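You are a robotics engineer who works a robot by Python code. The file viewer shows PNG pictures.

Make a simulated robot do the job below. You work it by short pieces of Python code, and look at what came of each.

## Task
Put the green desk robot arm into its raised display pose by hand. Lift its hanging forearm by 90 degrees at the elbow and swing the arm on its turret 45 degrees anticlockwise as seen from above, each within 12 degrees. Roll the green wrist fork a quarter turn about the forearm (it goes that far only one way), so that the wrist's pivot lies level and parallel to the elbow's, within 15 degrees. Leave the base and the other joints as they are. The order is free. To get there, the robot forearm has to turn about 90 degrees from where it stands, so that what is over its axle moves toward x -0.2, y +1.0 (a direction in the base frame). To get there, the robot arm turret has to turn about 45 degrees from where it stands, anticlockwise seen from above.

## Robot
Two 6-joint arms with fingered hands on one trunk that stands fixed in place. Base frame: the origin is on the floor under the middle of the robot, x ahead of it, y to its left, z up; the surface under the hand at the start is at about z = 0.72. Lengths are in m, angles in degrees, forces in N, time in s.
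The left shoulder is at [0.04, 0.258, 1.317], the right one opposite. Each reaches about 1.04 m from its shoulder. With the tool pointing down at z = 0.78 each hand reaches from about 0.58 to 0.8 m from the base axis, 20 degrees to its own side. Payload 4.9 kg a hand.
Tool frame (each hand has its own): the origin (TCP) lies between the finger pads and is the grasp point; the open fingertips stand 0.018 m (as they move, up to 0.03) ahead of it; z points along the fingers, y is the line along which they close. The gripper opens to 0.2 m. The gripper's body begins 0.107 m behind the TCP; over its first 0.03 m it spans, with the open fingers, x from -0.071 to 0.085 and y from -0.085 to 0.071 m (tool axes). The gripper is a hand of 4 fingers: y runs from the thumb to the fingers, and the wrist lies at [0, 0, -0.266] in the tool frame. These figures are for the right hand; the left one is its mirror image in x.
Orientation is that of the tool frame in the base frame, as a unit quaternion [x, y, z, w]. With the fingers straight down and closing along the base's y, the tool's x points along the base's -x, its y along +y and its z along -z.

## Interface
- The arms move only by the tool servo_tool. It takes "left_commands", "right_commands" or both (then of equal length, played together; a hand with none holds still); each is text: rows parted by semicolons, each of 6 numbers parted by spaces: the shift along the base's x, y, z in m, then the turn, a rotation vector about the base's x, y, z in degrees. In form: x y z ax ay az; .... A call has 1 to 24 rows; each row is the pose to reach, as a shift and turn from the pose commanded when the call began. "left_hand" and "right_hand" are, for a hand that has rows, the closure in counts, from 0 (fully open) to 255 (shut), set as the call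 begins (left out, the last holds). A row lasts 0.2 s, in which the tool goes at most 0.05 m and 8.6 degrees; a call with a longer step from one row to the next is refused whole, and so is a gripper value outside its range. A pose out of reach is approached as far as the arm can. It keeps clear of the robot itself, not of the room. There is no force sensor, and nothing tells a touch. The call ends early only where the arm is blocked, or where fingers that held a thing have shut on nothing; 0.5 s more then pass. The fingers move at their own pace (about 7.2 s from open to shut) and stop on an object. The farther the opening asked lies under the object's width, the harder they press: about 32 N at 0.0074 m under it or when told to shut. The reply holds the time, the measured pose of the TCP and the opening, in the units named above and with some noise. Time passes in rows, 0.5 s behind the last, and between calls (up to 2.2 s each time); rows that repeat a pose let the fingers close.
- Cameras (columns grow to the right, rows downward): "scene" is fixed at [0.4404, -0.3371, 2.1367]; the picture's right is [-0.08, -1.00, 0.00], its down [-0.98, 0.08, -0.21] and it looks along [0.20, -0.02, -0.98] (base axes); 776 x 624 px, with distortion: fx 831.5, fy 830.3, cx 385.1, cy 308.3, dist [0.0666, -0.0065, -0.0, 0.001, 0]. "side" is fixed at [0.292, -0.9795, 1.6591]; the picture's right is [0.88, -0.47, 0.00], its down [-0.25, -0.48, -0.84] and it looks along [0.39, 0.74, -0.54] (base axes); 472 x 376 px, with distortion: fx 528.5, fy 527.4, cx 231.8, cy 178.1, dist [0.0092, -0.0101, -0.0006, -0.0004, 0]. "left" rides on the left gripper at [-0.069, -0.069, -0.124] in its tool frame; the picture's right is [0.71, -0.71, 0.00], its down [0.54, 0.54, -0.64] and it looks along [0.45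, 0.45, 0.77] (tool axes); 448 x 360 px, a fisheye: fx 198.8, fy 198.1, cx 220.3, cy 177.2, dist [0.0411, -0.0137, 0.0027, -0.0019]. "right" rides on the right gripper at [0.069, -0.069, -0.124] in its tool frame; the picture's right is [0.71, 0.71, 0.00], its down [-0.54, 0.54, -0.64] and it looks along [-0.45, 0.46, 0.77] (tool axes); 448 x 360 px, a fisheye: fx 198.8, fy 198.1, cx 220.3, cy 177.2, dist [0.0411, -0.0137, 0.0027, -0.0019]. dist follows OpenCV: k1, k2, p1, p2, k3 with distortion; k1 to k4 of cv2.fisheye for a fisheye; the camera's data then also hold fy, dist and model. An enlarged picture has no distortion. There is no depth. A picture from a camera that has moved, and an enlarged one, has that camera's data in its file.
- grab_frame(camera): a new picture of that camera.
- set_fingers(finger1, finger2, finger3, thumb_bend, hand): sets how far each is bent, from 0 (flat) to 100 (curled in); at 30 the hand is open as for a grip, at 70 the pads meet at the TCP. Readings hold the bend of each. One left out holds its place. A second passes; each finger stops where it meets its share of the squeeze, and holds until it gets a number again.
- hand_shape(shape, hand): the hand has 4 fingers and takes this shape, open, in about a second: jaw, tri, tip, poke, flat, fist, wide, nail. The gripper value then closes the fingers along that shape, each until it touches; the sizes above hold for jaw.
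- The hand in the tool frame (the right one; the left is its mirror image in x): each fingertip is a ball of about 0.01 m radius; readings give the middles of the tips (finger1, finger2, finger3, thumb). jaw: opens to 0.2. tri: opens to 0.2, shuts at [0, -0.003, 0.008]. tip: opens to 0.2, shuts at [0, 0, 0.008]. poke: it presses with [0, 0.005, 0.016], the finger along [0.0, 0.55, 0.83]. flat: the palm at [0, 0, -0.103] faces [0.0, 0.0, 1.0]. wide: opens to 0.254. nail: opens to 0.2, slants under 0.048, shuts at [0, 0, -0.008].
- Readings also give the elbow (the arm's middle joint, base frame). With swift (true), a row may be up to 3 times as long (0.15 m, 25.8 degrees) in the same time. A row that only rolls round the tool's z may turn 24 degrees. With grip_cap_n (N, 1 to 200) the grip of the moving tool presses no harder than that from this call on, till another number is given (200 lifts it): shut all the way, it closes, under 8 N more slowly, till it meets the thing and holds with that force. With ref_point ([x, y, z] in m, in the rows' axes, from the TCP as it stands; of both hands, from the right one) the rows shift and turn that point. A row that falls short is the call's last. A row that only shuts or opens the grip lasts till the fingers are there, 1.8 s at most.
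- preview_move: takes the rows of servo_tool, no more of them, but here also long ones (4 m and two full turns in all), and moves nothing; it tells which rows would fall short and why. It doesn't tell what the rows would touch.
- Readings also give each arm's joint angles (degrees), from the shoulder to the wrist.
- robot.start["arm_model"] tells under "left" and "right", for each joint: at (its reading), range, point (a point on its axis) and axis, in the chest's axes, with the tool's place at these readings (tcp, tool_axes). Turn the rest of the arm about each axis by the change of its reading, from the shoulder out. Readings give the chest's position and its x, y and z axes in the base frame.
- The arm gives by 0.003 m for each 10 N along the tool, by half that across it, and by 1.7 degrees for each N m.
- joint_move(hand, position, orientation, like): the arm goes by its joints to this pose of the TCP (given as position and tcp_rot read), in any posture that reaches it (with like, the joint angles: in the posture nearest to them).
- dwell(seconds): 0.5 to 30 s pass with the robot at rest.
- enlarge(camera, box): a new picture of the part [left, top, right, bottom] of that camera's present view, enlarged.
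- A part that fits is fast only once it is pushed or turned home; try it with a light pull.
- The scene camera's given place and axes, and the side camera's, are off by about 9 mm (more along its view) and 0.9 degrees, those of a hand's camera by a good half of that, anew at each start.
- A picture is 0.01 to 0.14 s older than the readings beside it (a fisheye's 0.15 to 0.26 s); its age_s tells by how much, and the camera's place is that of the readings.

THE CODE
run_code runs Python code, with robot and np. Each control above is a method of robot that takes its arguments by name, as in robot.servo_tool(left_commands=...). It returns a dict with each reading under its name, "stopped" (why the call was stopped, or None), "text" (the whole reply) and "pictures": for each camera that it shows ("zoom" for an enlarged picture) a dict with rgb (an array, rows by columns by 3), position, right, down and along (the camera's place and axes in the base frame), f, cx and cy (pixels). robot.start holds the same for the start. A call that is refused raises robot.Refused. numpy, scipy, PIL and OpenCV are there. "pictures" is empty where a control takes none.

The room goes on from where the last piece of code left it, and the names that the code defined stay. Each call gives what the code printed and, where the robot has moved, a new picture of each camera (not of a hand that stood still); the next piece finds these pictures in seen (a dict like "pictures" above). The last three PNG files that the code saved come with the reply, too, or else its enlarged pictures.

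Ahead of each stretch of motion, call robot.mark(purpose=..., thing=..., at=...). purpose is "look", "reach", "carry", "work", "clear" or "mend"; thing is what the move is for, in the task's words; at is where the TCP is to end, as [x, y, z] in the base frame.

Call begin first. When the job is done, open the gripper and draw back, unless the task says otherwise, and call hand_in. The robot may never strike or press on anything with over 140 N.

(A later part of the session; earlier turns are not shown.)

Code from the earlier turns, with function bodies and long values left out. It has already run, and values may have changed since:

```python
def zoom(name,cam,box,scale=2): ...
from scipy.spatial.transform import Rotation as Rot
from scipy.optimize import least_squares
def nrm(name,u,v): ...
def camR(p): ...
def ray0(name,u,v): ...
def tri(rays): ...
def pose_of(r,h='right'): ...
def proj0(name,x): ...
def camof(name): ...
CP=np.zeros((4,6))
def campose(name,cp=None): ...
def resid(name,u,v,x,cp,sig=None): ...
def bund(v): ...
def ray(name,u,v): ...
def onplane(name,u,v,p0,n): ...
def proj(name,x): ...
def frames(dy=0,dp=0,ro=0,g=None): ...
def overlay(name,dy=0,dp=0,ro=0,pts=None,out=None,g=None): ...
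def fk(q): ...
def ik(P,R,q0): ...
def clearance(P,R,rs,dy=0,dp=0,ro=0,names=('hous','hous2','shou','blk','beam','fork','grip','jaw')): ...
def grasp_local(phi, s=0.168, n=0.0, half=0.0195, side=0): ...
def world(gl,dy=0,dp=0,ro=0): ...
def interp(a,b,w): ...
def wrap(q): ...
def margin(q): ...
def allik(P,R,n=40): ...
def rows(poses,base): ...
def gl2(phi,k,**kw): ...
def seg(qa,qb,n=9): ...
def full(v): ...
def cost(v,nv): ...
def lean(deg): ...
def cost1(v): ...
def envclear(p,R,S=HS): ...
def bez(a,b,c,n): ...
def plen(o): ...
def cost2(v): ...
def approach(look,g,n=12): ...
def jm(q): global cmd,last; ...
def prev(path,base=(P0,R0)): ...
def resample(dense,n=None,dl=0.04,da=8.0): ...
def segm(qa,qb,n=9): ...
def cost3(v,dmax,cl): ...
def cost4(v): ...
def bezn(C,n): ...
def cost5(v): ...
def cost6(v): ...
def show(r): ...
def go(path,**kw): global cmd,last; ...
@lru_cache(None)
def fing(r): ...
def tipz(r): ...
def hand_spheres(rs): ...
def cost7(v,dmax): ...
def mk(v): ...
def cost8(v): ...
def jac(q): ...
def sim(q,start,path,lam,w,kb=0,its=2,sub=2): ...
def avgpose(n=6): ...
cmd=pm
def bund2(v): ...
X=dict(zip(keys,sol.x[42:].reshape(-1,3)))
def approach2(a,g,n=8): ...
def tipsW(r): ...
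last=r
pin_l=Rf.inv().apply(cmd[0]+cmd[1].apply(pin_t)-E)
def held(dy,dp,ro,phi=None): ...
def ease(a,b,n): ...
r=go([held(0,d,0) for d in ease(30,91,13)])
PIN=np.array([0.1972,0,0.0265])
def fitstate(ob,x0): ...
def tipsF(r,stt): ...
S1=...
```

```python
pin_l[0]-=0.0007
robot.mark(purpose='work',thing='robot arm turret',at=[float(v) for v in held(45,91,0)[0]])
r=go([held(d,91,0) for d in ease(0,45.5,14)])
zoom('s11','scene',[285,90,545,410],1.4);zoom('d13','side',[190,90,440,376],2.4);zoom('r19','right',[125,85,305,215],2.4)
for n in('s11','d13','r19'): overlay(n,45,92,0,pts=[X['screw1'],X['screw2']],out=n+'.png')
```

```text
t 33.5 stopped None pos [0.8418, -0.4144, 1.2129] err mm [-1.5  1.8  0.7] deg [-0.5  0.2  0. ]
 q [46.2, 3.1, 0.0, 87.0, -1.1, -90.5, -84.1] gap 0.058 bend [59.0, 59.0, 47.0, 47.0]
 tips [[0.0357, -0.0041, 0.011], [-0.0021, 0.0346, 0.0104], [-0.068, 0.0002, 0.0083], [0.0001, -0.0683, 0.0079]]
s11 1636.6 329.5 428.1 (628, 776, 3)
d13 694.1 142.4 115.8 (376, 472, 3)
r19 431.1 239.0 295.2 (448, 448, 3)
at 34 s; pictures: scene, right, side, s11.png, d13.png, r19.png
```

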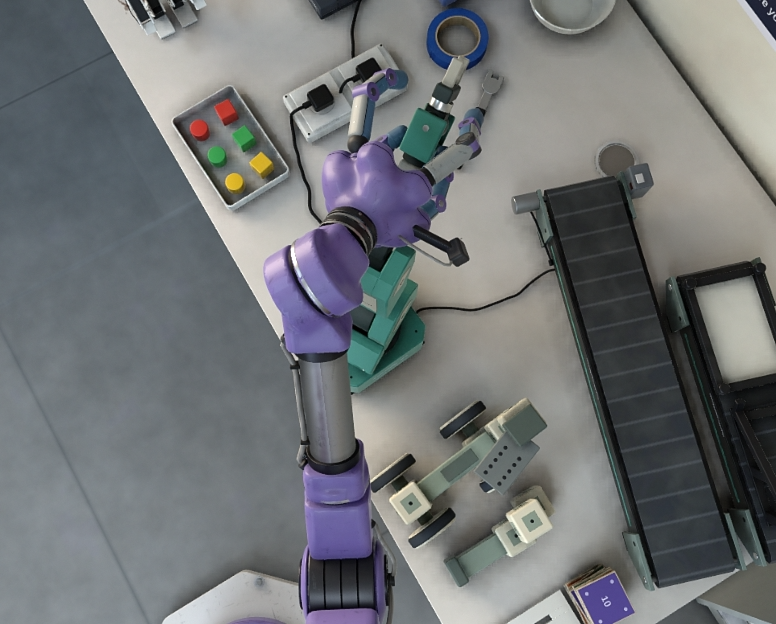

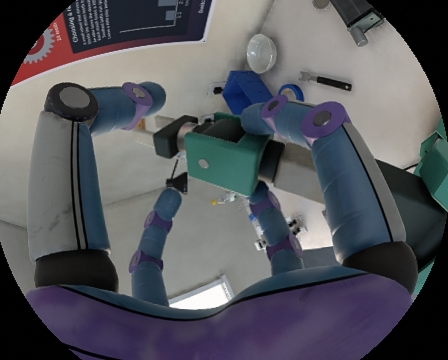

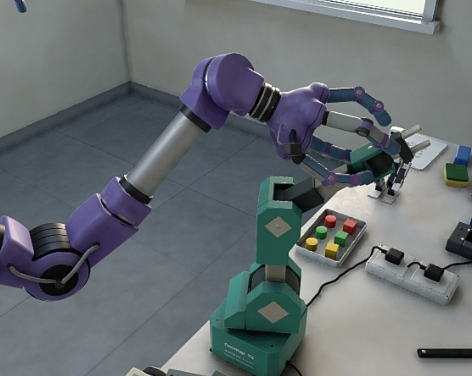

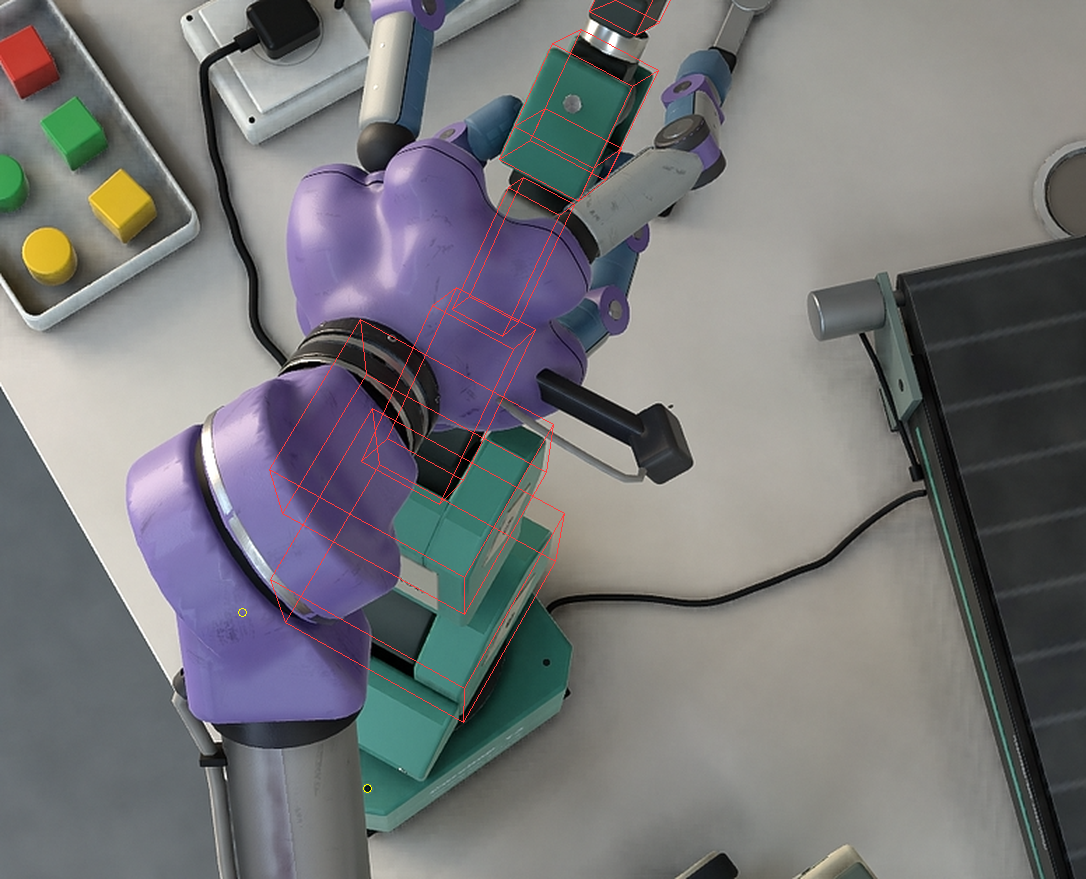

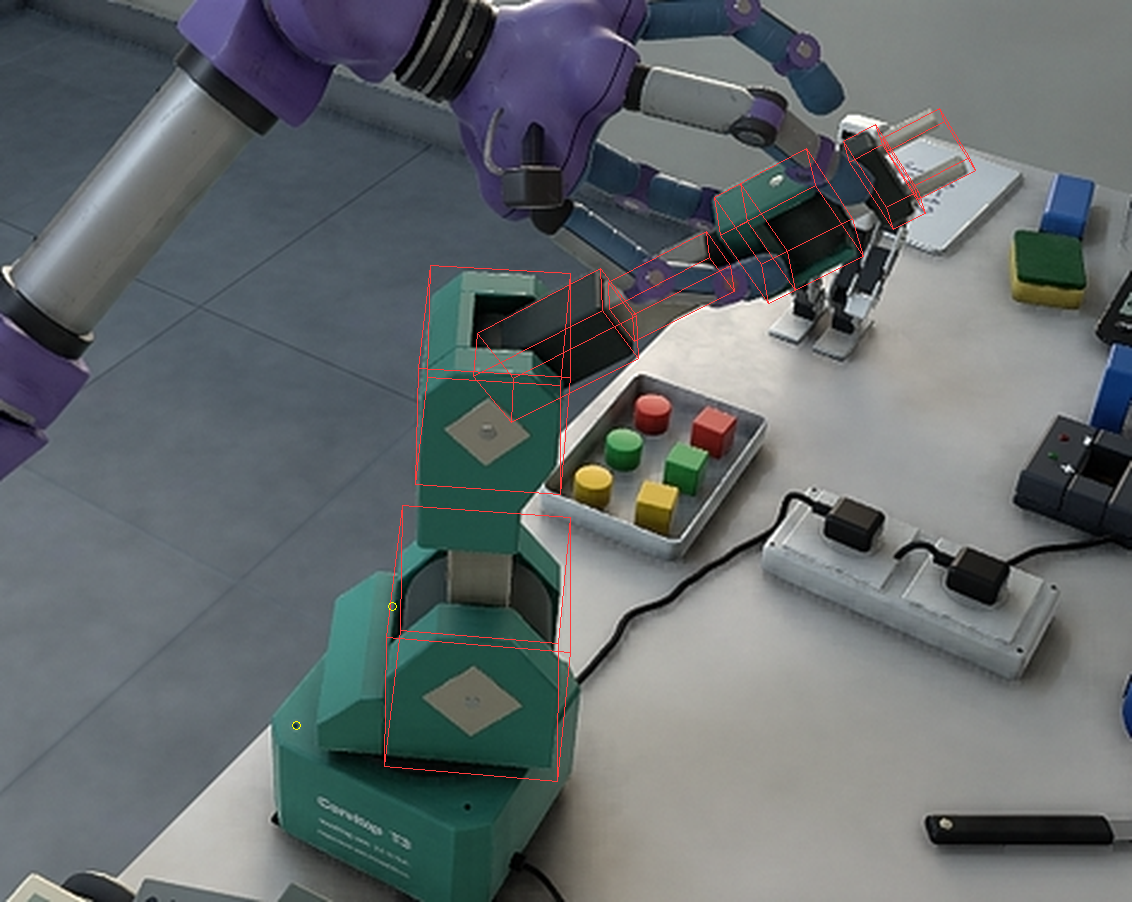

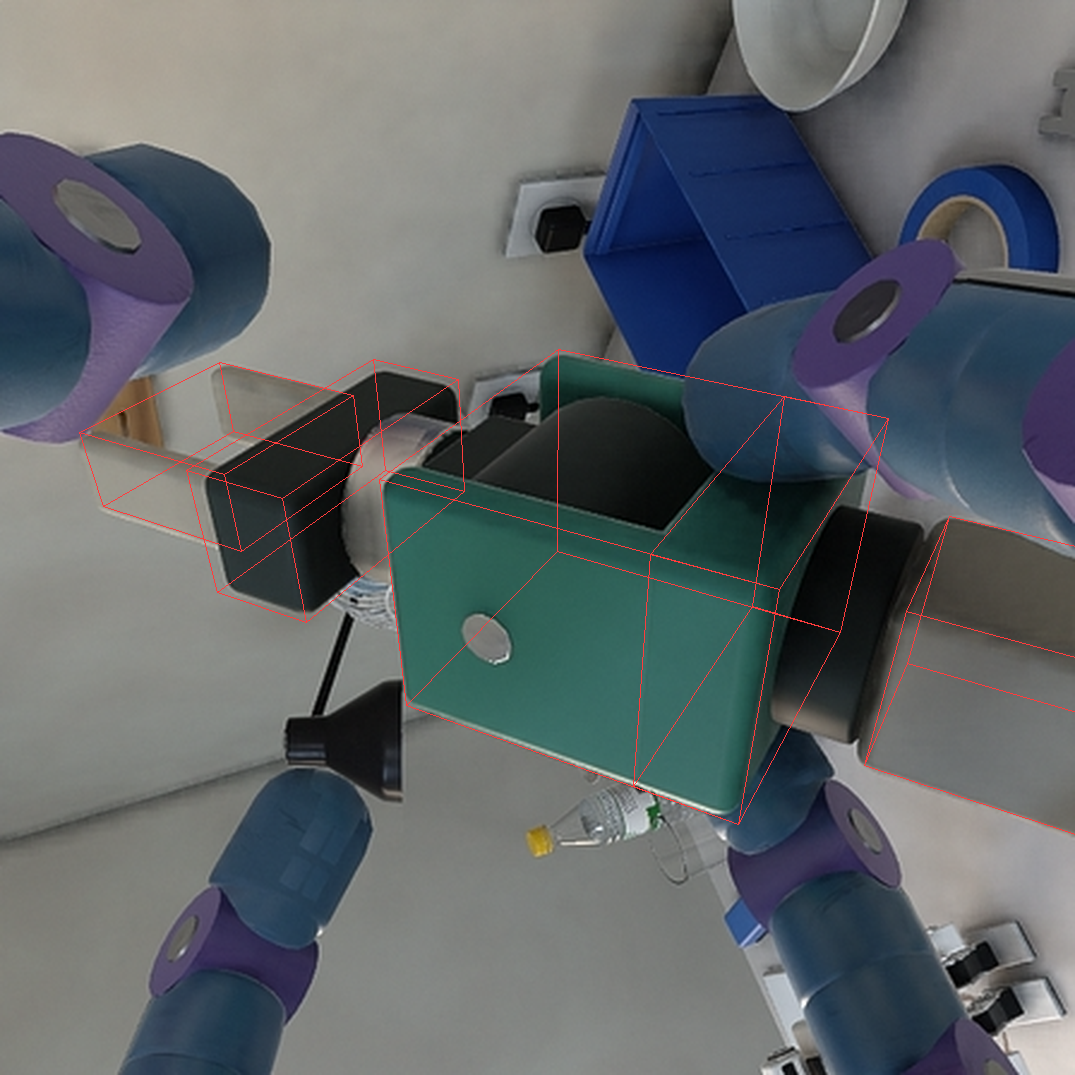

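```python
S2=fitstate([(3,PIN,'s11',572,103,5e-4),(3,PIN,'r19',487,638,7e-4),(3,PIN,'d13',776,181,1e-3),(3,[0.2135,-0.0185,-0.0245],'r19',552,357,1.5e-3),(3,[0.2135,-0.0185,0.0245],'r19',389,473,1.5e-3),(3,[0.2815,0,0.0155],'d13',935,117,1.5e-3),(3,[0.2815,0,-0.0155],'d13',963,163,1.5e-3)],[45,92,0])
print(tipsF(last,S2))
F=frames(*S2);Ea,ua=F[0],F[2].apply([1,0,0])
base=(0.5*(cmd[0]+pose_of(last)[0]),cmd[1])
def rolled(b,deg): Rr=Rot.from_rotvec(ua*np.radians(deg));return Ea+Rr.apply(b[0]-Ea),Rr*b[1]
print(prev([rolled(base,d) for d in range(5,101,5)],cmd))
robot.mark(purpose='work',thing='green wrist fork',at=[float(v) for v in rolled(base,92)[0]])
r=go([rolled(base,d) for d in ease(0,18,6)])
zoom('s12','scene',[370,45,520,200],1.4);zoom('d14','side',[190,90,440,376],2.4);zoom('r20','right',[125,85,305,215],2.4)
for n in('s12','d14','r20'): overlay(n,S2[0],S2[1],S2[2]+18,pts=[X['screw1'],X['screw2']],out=n+'.png')
```

```text
state [44.9 92.4 -1.1] res [ 0.8  0.9  1.4  1.7  0.9 -0.4  0.6 -0.  -0.1  1.7  1.3 -0.3  1.4 -0.5]
[[ 0.1732 -0.0257 -0.003 ]
 [ 0.1715  0.0283 -0.0017]
 [ 0.2336  0.0509  0.0325]
 [ 0.2351 -0.0457  0.0312]]
every row is in reach
t 35.0 stopped None pos [0.8387, -0.4179, 1.2124] err mm [-0.9  1.7 -0.1] deg [-0.5  0.4 -0. ]
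 q [40.8, 14.0, 0.0, 94.1, 21.9, -84.1, -82.4] gap 0.0557 bend [60.0, 58.0, 47.0, 47.0]
 tips [[0.0333, -0.0051, 0.009], [-0.0028, 0.0366, 0.0104], [-0.068, 0.0002, 0.0083], [0.0001, -0.0683, 0.0079]]
s12 3397.0 144.2 1070.3 (628, 776, 3)
d14 694.1 142.4 115.8 (376, 472, 3)
r20 431.1 239.0 295.2 (448, 448, 3)
at 35 s; pictures: scene, right, side, s12.png, d14.png, r20.png
```

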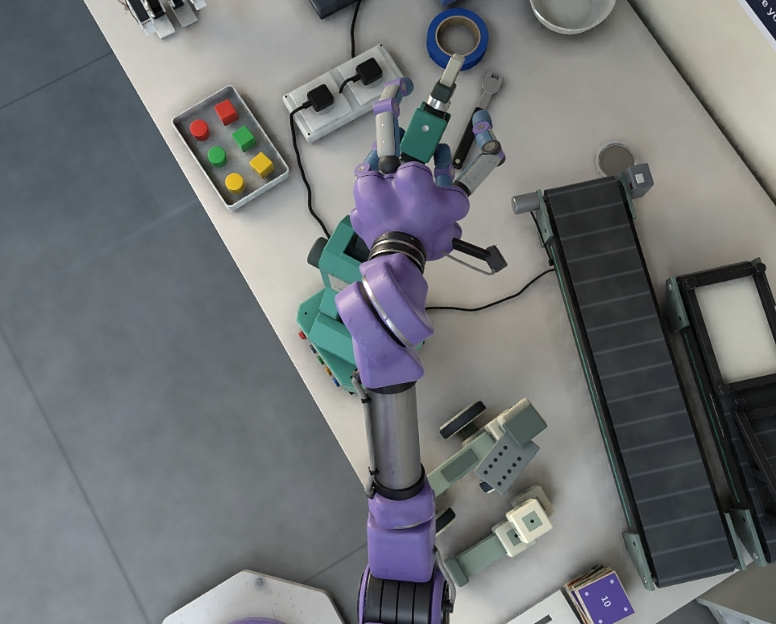

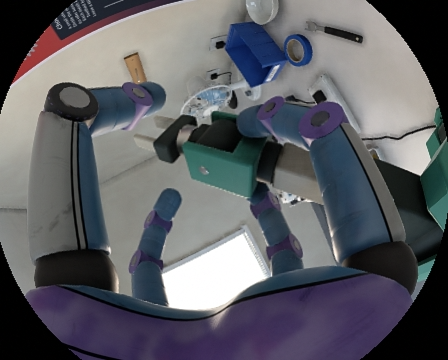

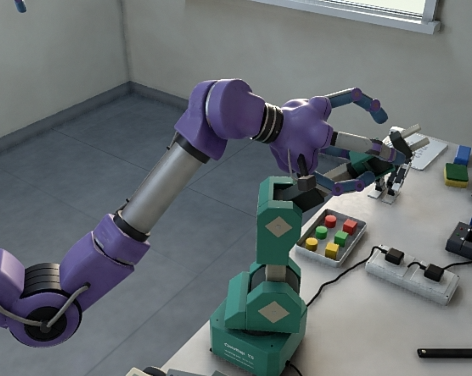

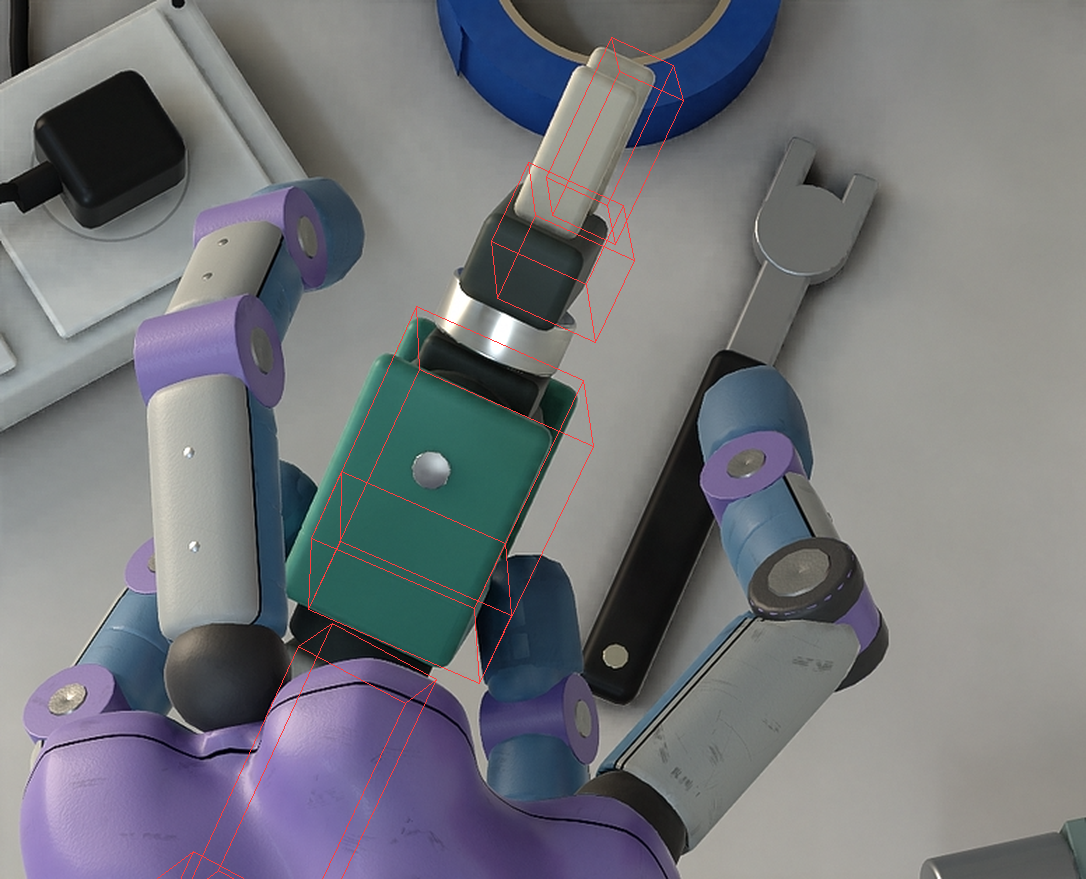

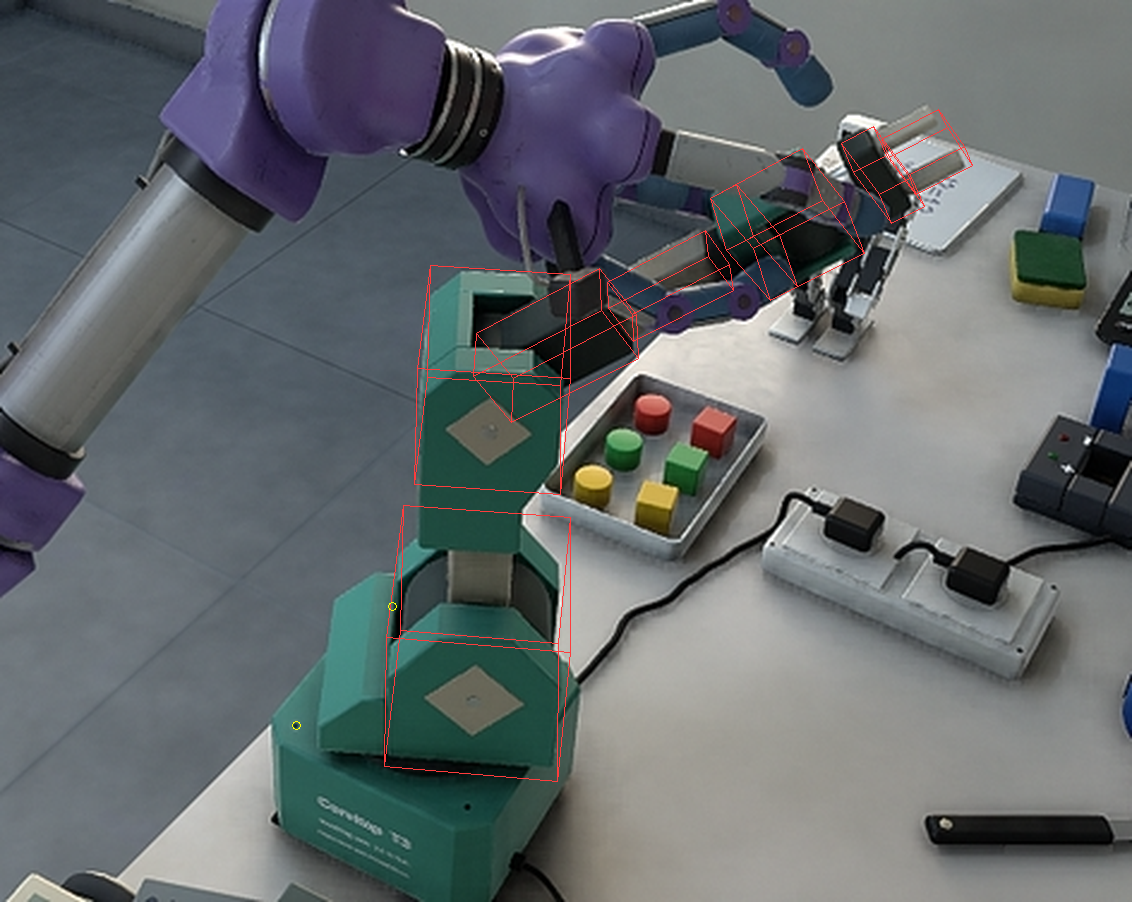

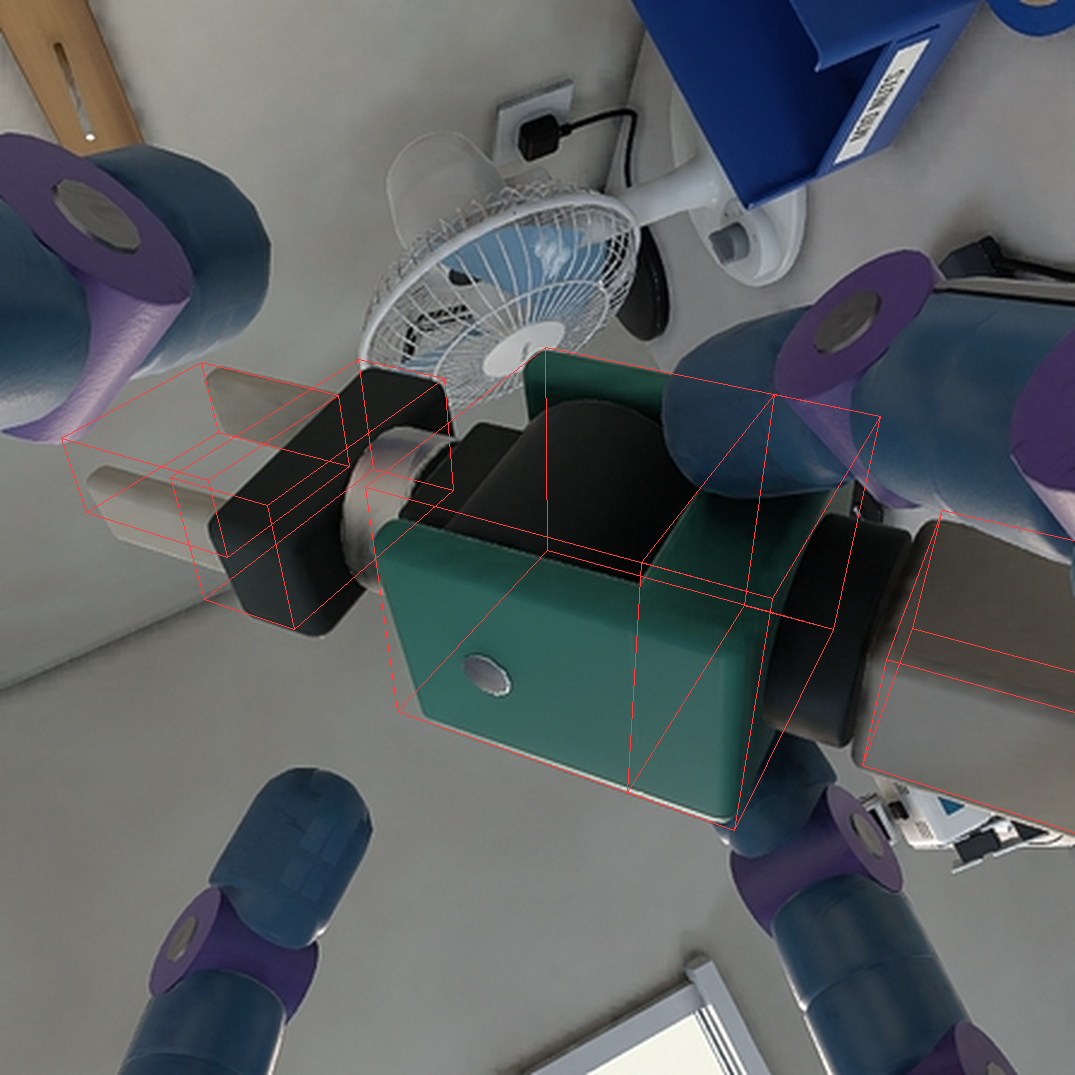

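```python
S3=fitstate([(3,PIN,'s12',431,470,5e-4),(3,PIN,'r20',487,676,7e-4),(3,[0.2135,-0.0185,-0.0245],'r20',534,353,1.5e-3),(3,[0.2135,-0.0185,0.0245],'r20',384,526,1.5e-3),
(3,[0.2135,0.0185,0.0245],'s12',383,355,1e-3),(3,[0.2135,0.0185,-0.0245],'s12',414,320,1e-3),(3,[0.2135,-0.0185,0.0245],'s12',550,433,1e-3),(3,[0.2135,-0.0185,-0.0245],'s12',577,392,1e-3),
(3,[0.2815,0,0.0155],'d14',931,112,1.5e-3),(3,[0.2815,0,-0.0155],'d14',960,157,1.5e-3)],[45,92,8])
print(tipsF(last,S3))
print(np.degrees((pose_of(last)[1]*cmd[1].inv()).as_rotvec())@ua)
zoom('r21','right',[215,95,325,205],2.4);overlay('r21',*S3,pts=tipsW(last),out='r21.png')
overlay('s12',*S3,pts=tipsW(last),out='s12.png')
```

```text
state [46.  92.4  6.2] res [ 0.9 -0.1  1.9  2.4  0.9  1.  -0.5  2.5  0.4  0.3  1.3 -1.3 -0.2  0.2  0.1 -0.8  2.3  0.5  1.4 -0.9]
[[ 0.1731 -0.027  -0.0039]
 [ 0.1703  0.0276  0.0035]
 [ 0.2335  0.0411  0.0409]
 [ 0.2335 -0.0539  0.0231]]
-0.5198639891158704
r21 701.9 19.6 338.5 (448, 448, 3)
at 35 s; pictures: r21.png, s12.png
```

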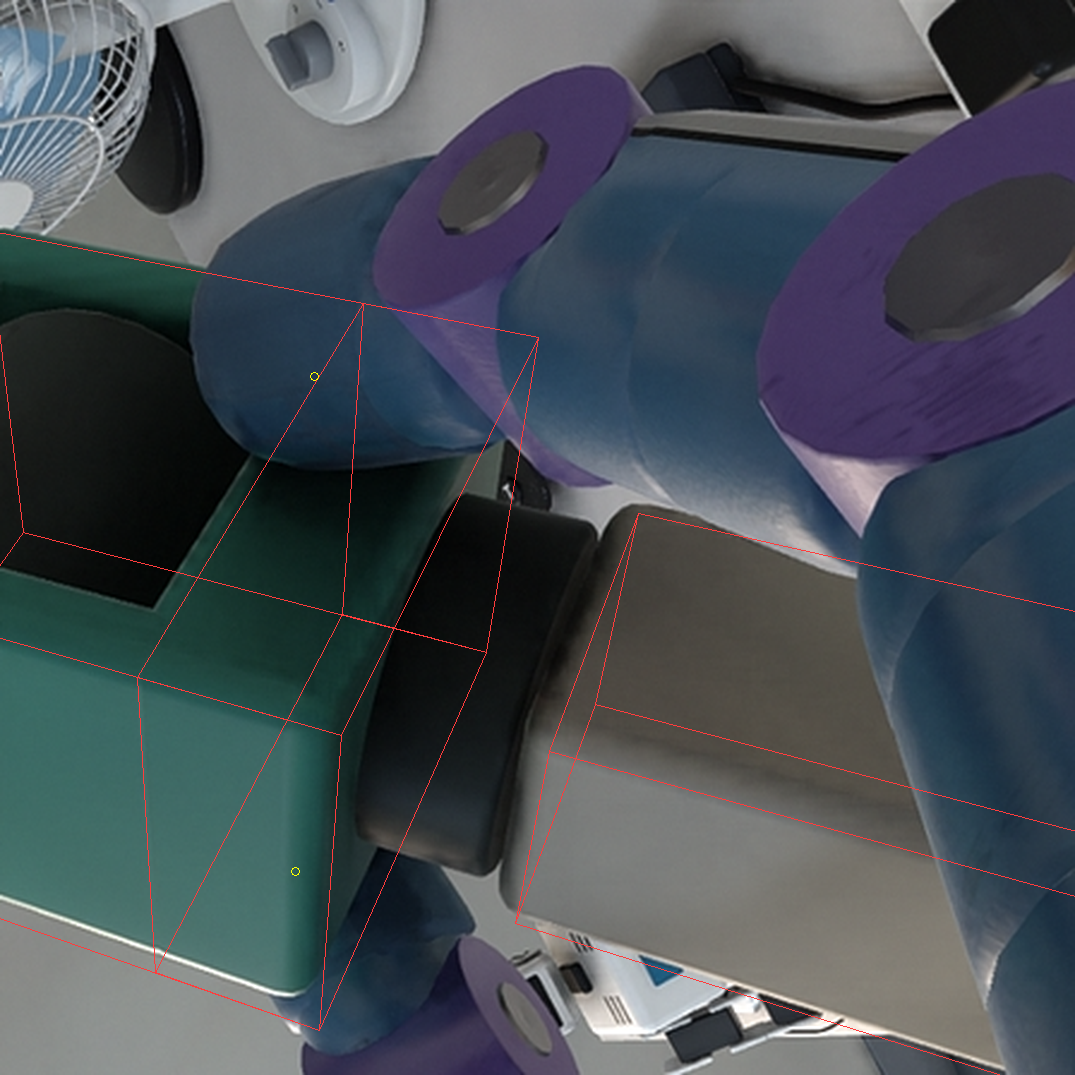

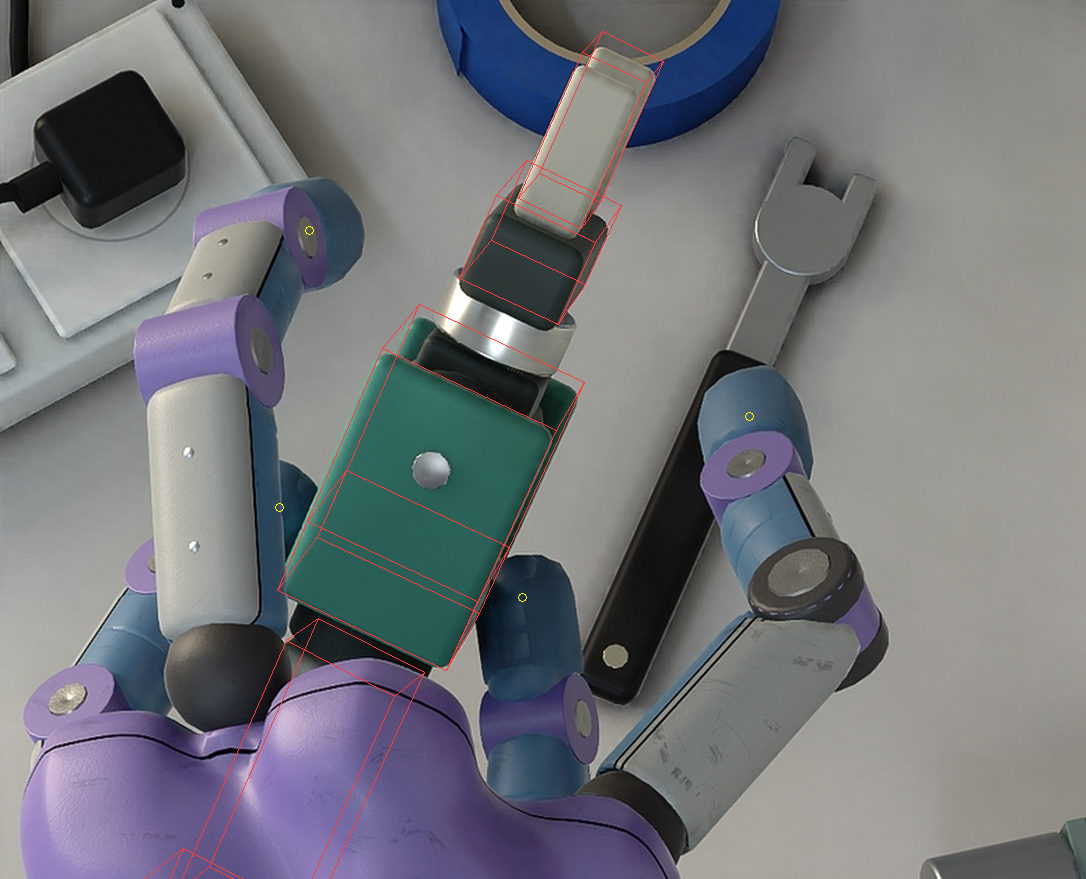

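```python
F=frames(45.7,92.4,0);Ea,ua=F[0],F[2].apply([1,0,0]);base=cmd
r=go([rolled(base,d) for d in ease(0,12,4)])
zoom('s13','scene',[370,45,520,200],1.4);zoom('r22','right',[125,85,305,215],2.4)
for n in('s13','r22'): overlay(n,*S3,pts=tipsW(r),out=n+'.png')
print(np.degrees((pose_of(last)[1]*cmd[1].inv()).as_rotvec())@ua)
```

```text
t 36.3 stopped None pos [0.8375, -0.4217, 1.2101] err mm [-1.1  1.2 -1.2] deg [-0.3  0.2 -0.1]
 q [36.9, 22.3, 0.0, 95.6, 36.1, -74.1, -82.5] gap 0.0561 bend [60.0, 58.0, 47.0, 47.0]
 tips [[0.0333, -0.0051, 0.009], [-0.0031, 0.0385, 0.0113], [-0.068, 0.0002, 0.0083], [0.0001, -0.0683, 0.0079]]
s13 3397.0 144.2 1070.3 (628, 776, 3)
r22 431.1 239.0 295.2 (448, 448, 3)
-0.3815134186988461
at 36 s; pictures: scene, right, side, s13.png, r22.png
```

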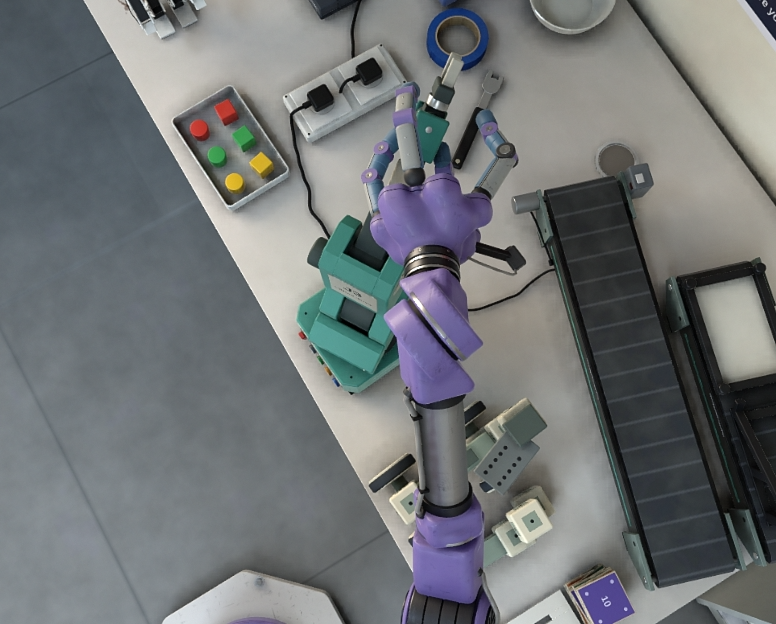

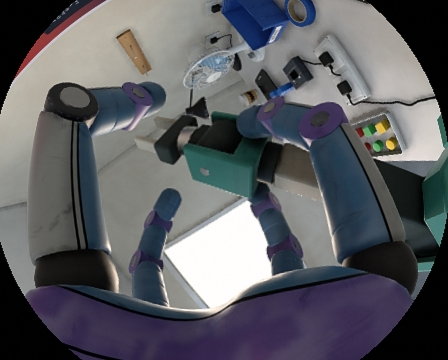

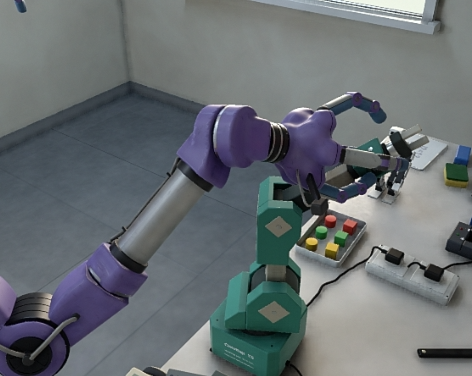

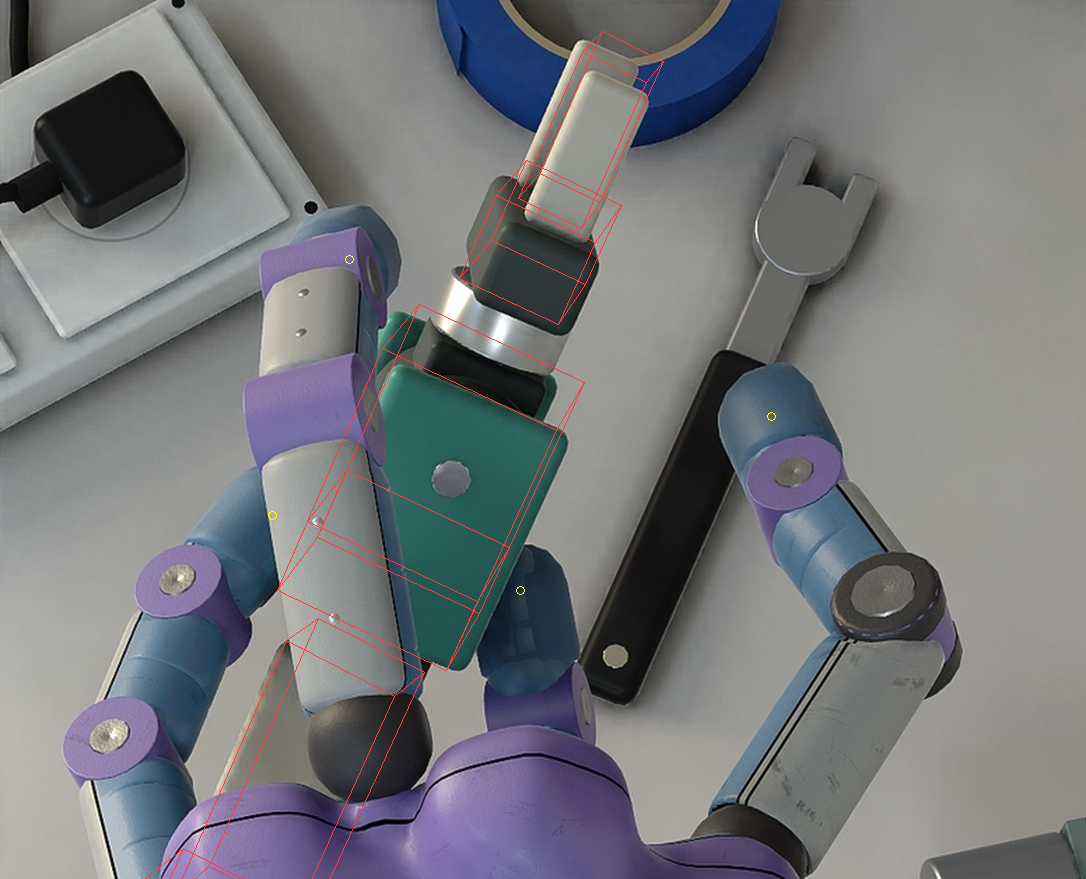

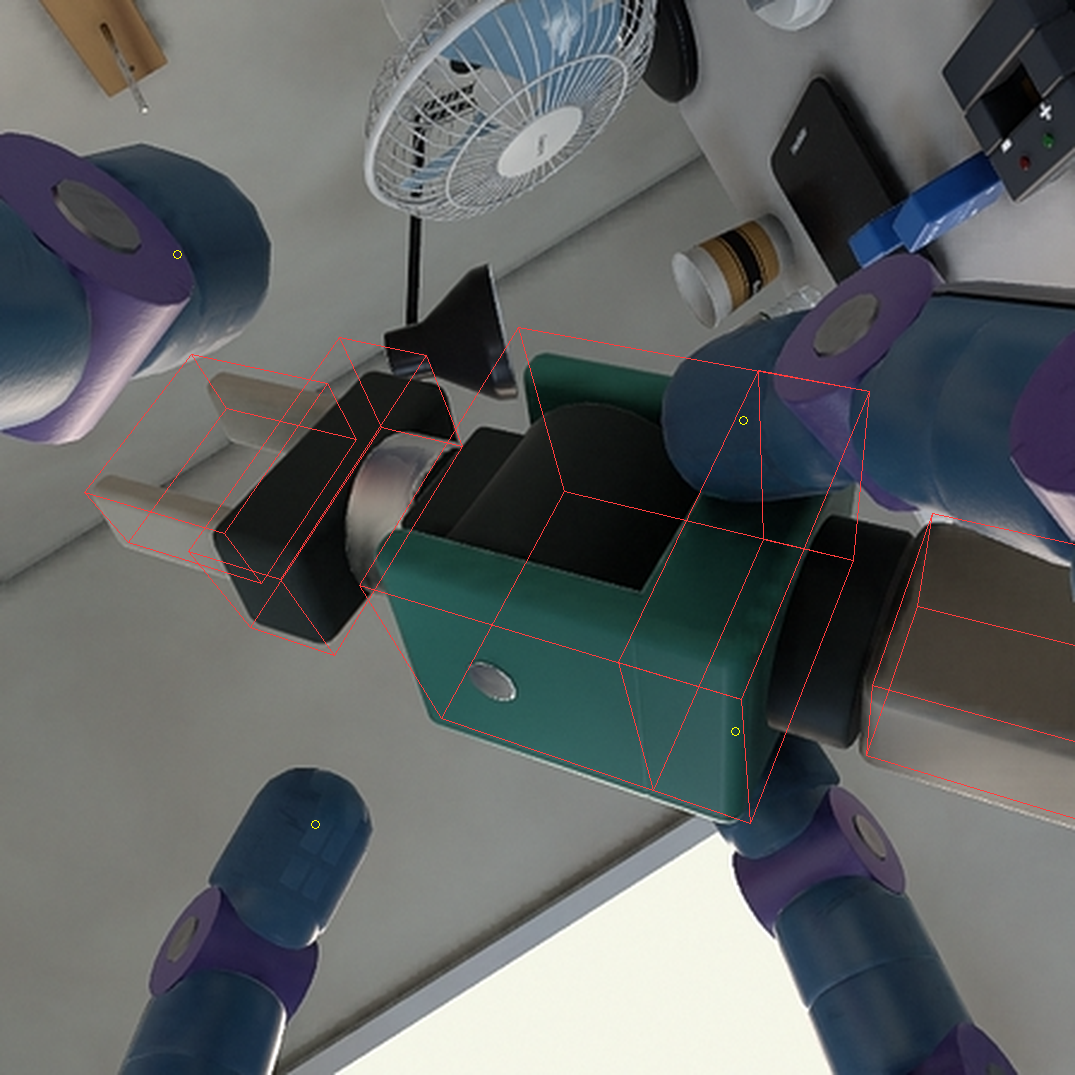

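```python
F=frames(45.9,92.4,0);Ea,ua=F[0],F[2].apply([1,0,0]);base=cmd
q=np.array(last['right_joint angles'])
for d in range(10,86,5):
    q,e=ik(*rolled(base,d),q)
    if d>=60: print(d+30,q.round(),round(e,1))
r=go([rolled(base,d) for d in ease(0,25,7)])
zoom('s14','scene',[370,45,520,200],1.4);zoom('r23','right',[125,85,305,215],2.4)
for n in('s14','r23'): overlay(n,46,92.4,41,pts=tipsW(r),out=n+'.png')
print(np.degrees((pose_of(last)[1]*cmd[1].inv()).as_rotvec())@ua)
```

```text
90 [  36.   33.    0.   61.  143.  -57. -153.] 0.0
95 [  39.   31.    0.   54.  150.  -64. -155.] 0.0
100 [  43.   30.    0.   46.  156.  -72. -156.] 0.0
105 [  48.   28.    0.   37.  162.  -81. -156.] 0.0
110 [  57.   26.    0.   20.  167.  -94. -155.] 0.0
115 [  62.   25.    0.   10.  172. -102. -154.] 11.2
t 38.1 stopped None pos [0.8371, -0.4273, 1.207] err mm [-1.2  1.9 -0. ] deg [-0.4  0.1 -0.1]
 q [30.7, 34.5, 0.0, 89.4, 68.5, -47.6, -100.4] gap 0.0562 bend [60.0, 58.0, 47.0, 47.0]
 tips [[0.0333, -0.0051, 0.009], [-0.0031, 0.0385, 0.0113], [-0.068, 0.0002, 0.0083], [0.0001, -0.0683, 0.0079]]
s14 3397.0 144.2 1070.3 (628, 776, 3)
r23 431.1 239.0 295.2 (448, 448, 3)
-0.3719717030842137
at 38 s; pictures: scene, right, side, s14.png, r23.png
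```

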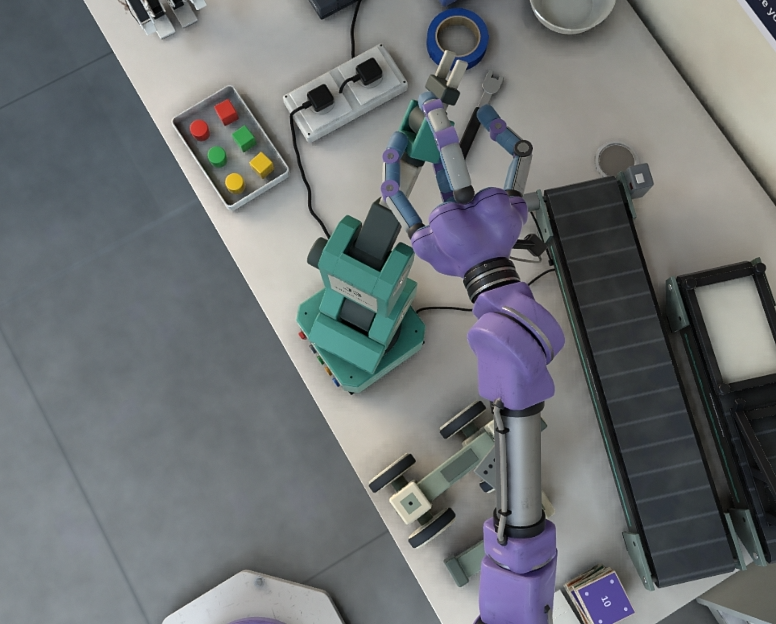

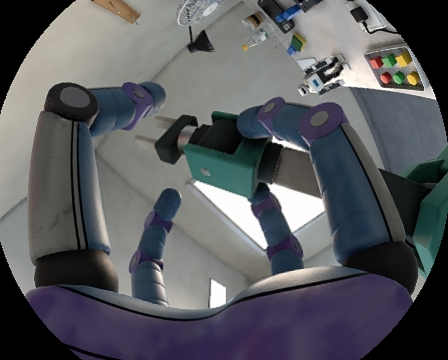

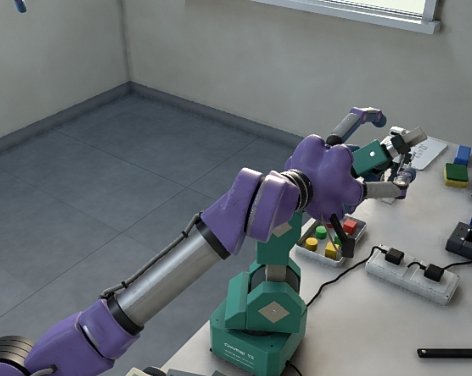

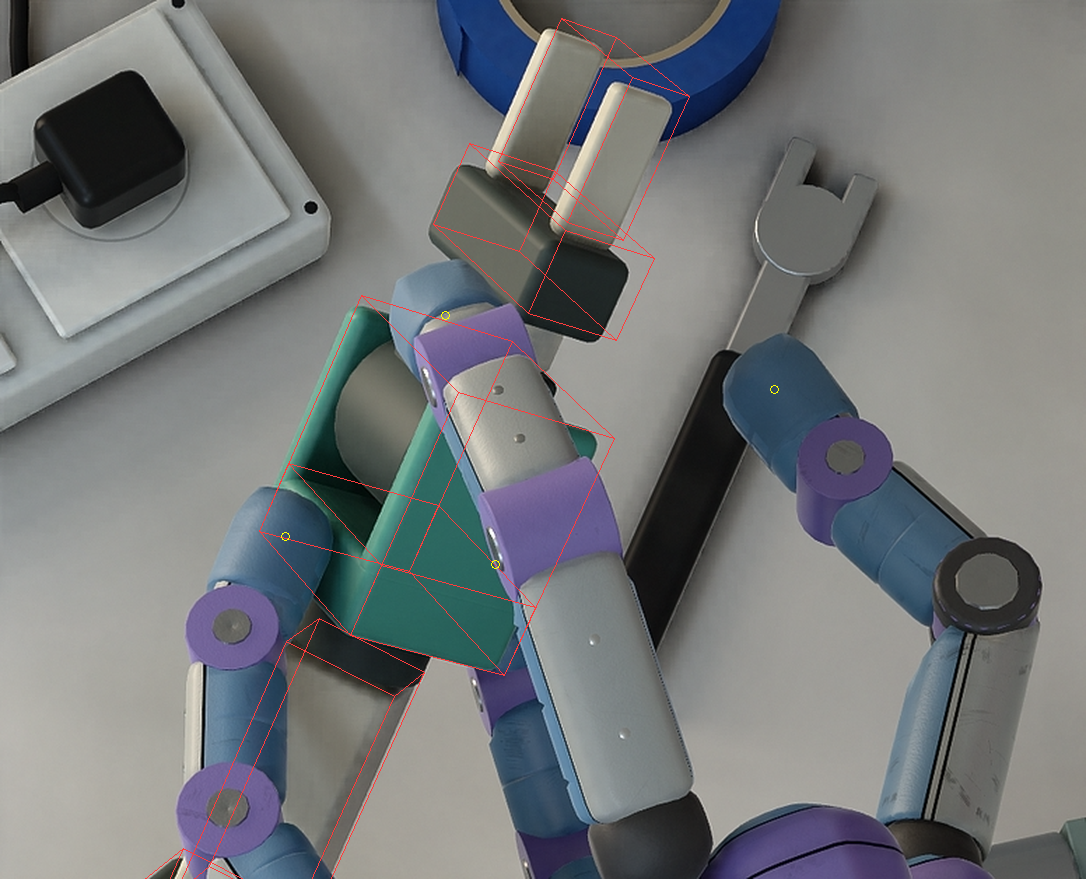

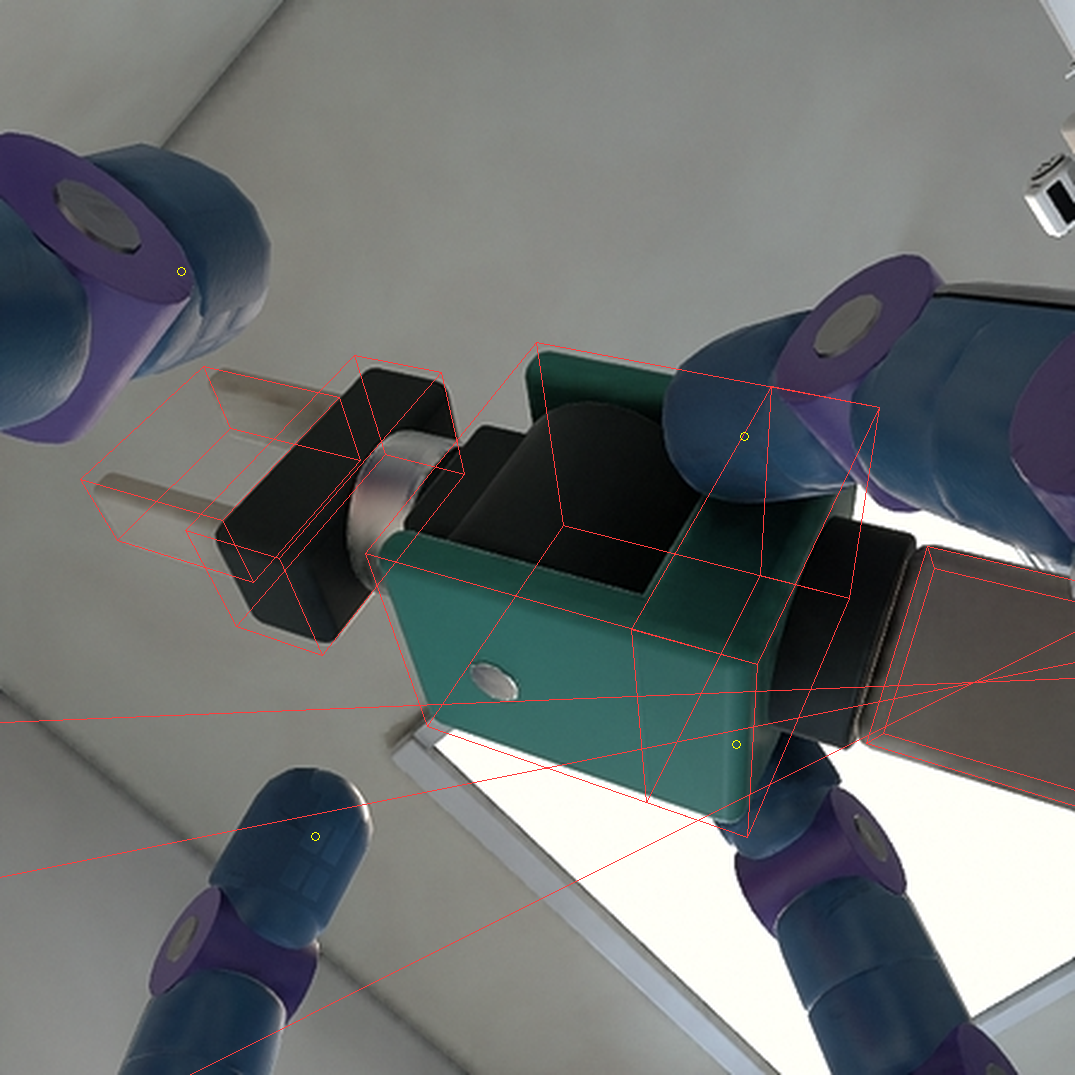

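```python
def gmask(rgb):
    a=rgb[105:200,175:262].astype(float);return (a[...,1]>1.35*a[...,0]+4)&(a[...,1]>a[...,2]*1.02)
m0=gmask(seen['right']['rgb']);ft0=np.array(last['right_fingertips']);base=cmd
q=np.array(last['right_joint angles'])
for d in range(8,49,8): q,e=ik(*rolled(base,d),q)
pts=fk(q)[2];W=np.array([pts[3]*(1-w)+pts[5]*w for w in np.linspace(0,1,20)])
dcar=np.linalg.norm(np.maximum(0,np.maximum(np.array([0.36,-0.58,0.7])-W,W-np.array([0.55,-0.33,0.97]))),axis=1).min()
print(q.round(),'forearm axis to car',dcar,clearance(*rolled(base,48),[0.035,0.038,0.068,0.068],46,92.4,90))
t=prev([rolled(base,d) for d in range(3,49,3)],cmd);print(t)
if t.startswith('every') and dcar>0.1:
    r=go([rolled(base,d) for d in ease(0,22,7)])
    pic=r['pictures'].get('right') or robot.grab_frame(camera='right')['pictures']['right']
    m1=gmask(pic['rgb']);iou=(m0&m1).sum()/(m0|m1).sum();dt=np.abs(np.array(r['right_fingertips'])-ft0).max();print('iou',iou,dt)
    if iou>0.8 and dt<0.002: r=go([rolled(base,d) for d in ease(22,48,9)])
zoom('s15','scene',[370,45,520,200],1.4);zoom('r24','right',[125,85,305,215],2.4);zoom('d15','side',[190,90,440,376],2.4)
for n in('s15','r24','d15'): overlay(n,46,92.4,90,pts=[X['screw1']],out=n+'.png')
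```

```text
[  46.   29.    0.   41.  159.  -77. -156.] forearm axis to car 0.12072970537359959 {'hous': 39, 'hous2': 71, 'shou': 157, 'blk': 36, 'beam': 11, 'fork': -5, 'grip': 23, 'jaw': 34}
every row is in reach
t 39.8 stopped None pos [0.8395, -0.4308, 1.2023] err mm [-0.5  2.6  0.2] deg [-0.4  0.2 -0.1]
 q [31.4, 35.4, 0.0, 74.9, 117.6, -44.0, -138.8] gap 0.0562 bend [60.0, 58.0, 47.0, 47.0]
 tips [[0.0333, -0.0051, 0.009], [-0.0031, 0.0385, 0.0113], [-0.068, 0.0002, 0.0083], [0.0001, -0.0683, 0.0079]]
iou 0.9240180296200902 0.0
t 41.8 stopped None pos [0.844, -0.4322, 1.1949] err mm [-0.2  3.5 -0.8] deg [-0.6  0.1 -0.4]
 q [44.8, 28.9, 0.0, 42.3, 158.8, -75.8, -156.1] gap 0.056 bend [60.0, 58.0, 47.0, 47.0]
 tips [[0.0333, -0.0051, 0.009], [-0.0031, 0.0385, 0.0113], [-0.068, 0.0002, 0.0083], [0.0001, -0.0683, 0.0079]]
s15 3397.0 144.2 1070.3 (628, 776, 3)
r24 431.1 239.0 295.2 (448, 448, 3)
d15 694.1 142.4 115.8 (376, 472, 3)
at 42 s; pictures: scene, right, side, s15.png, r24.png, d15.png
```

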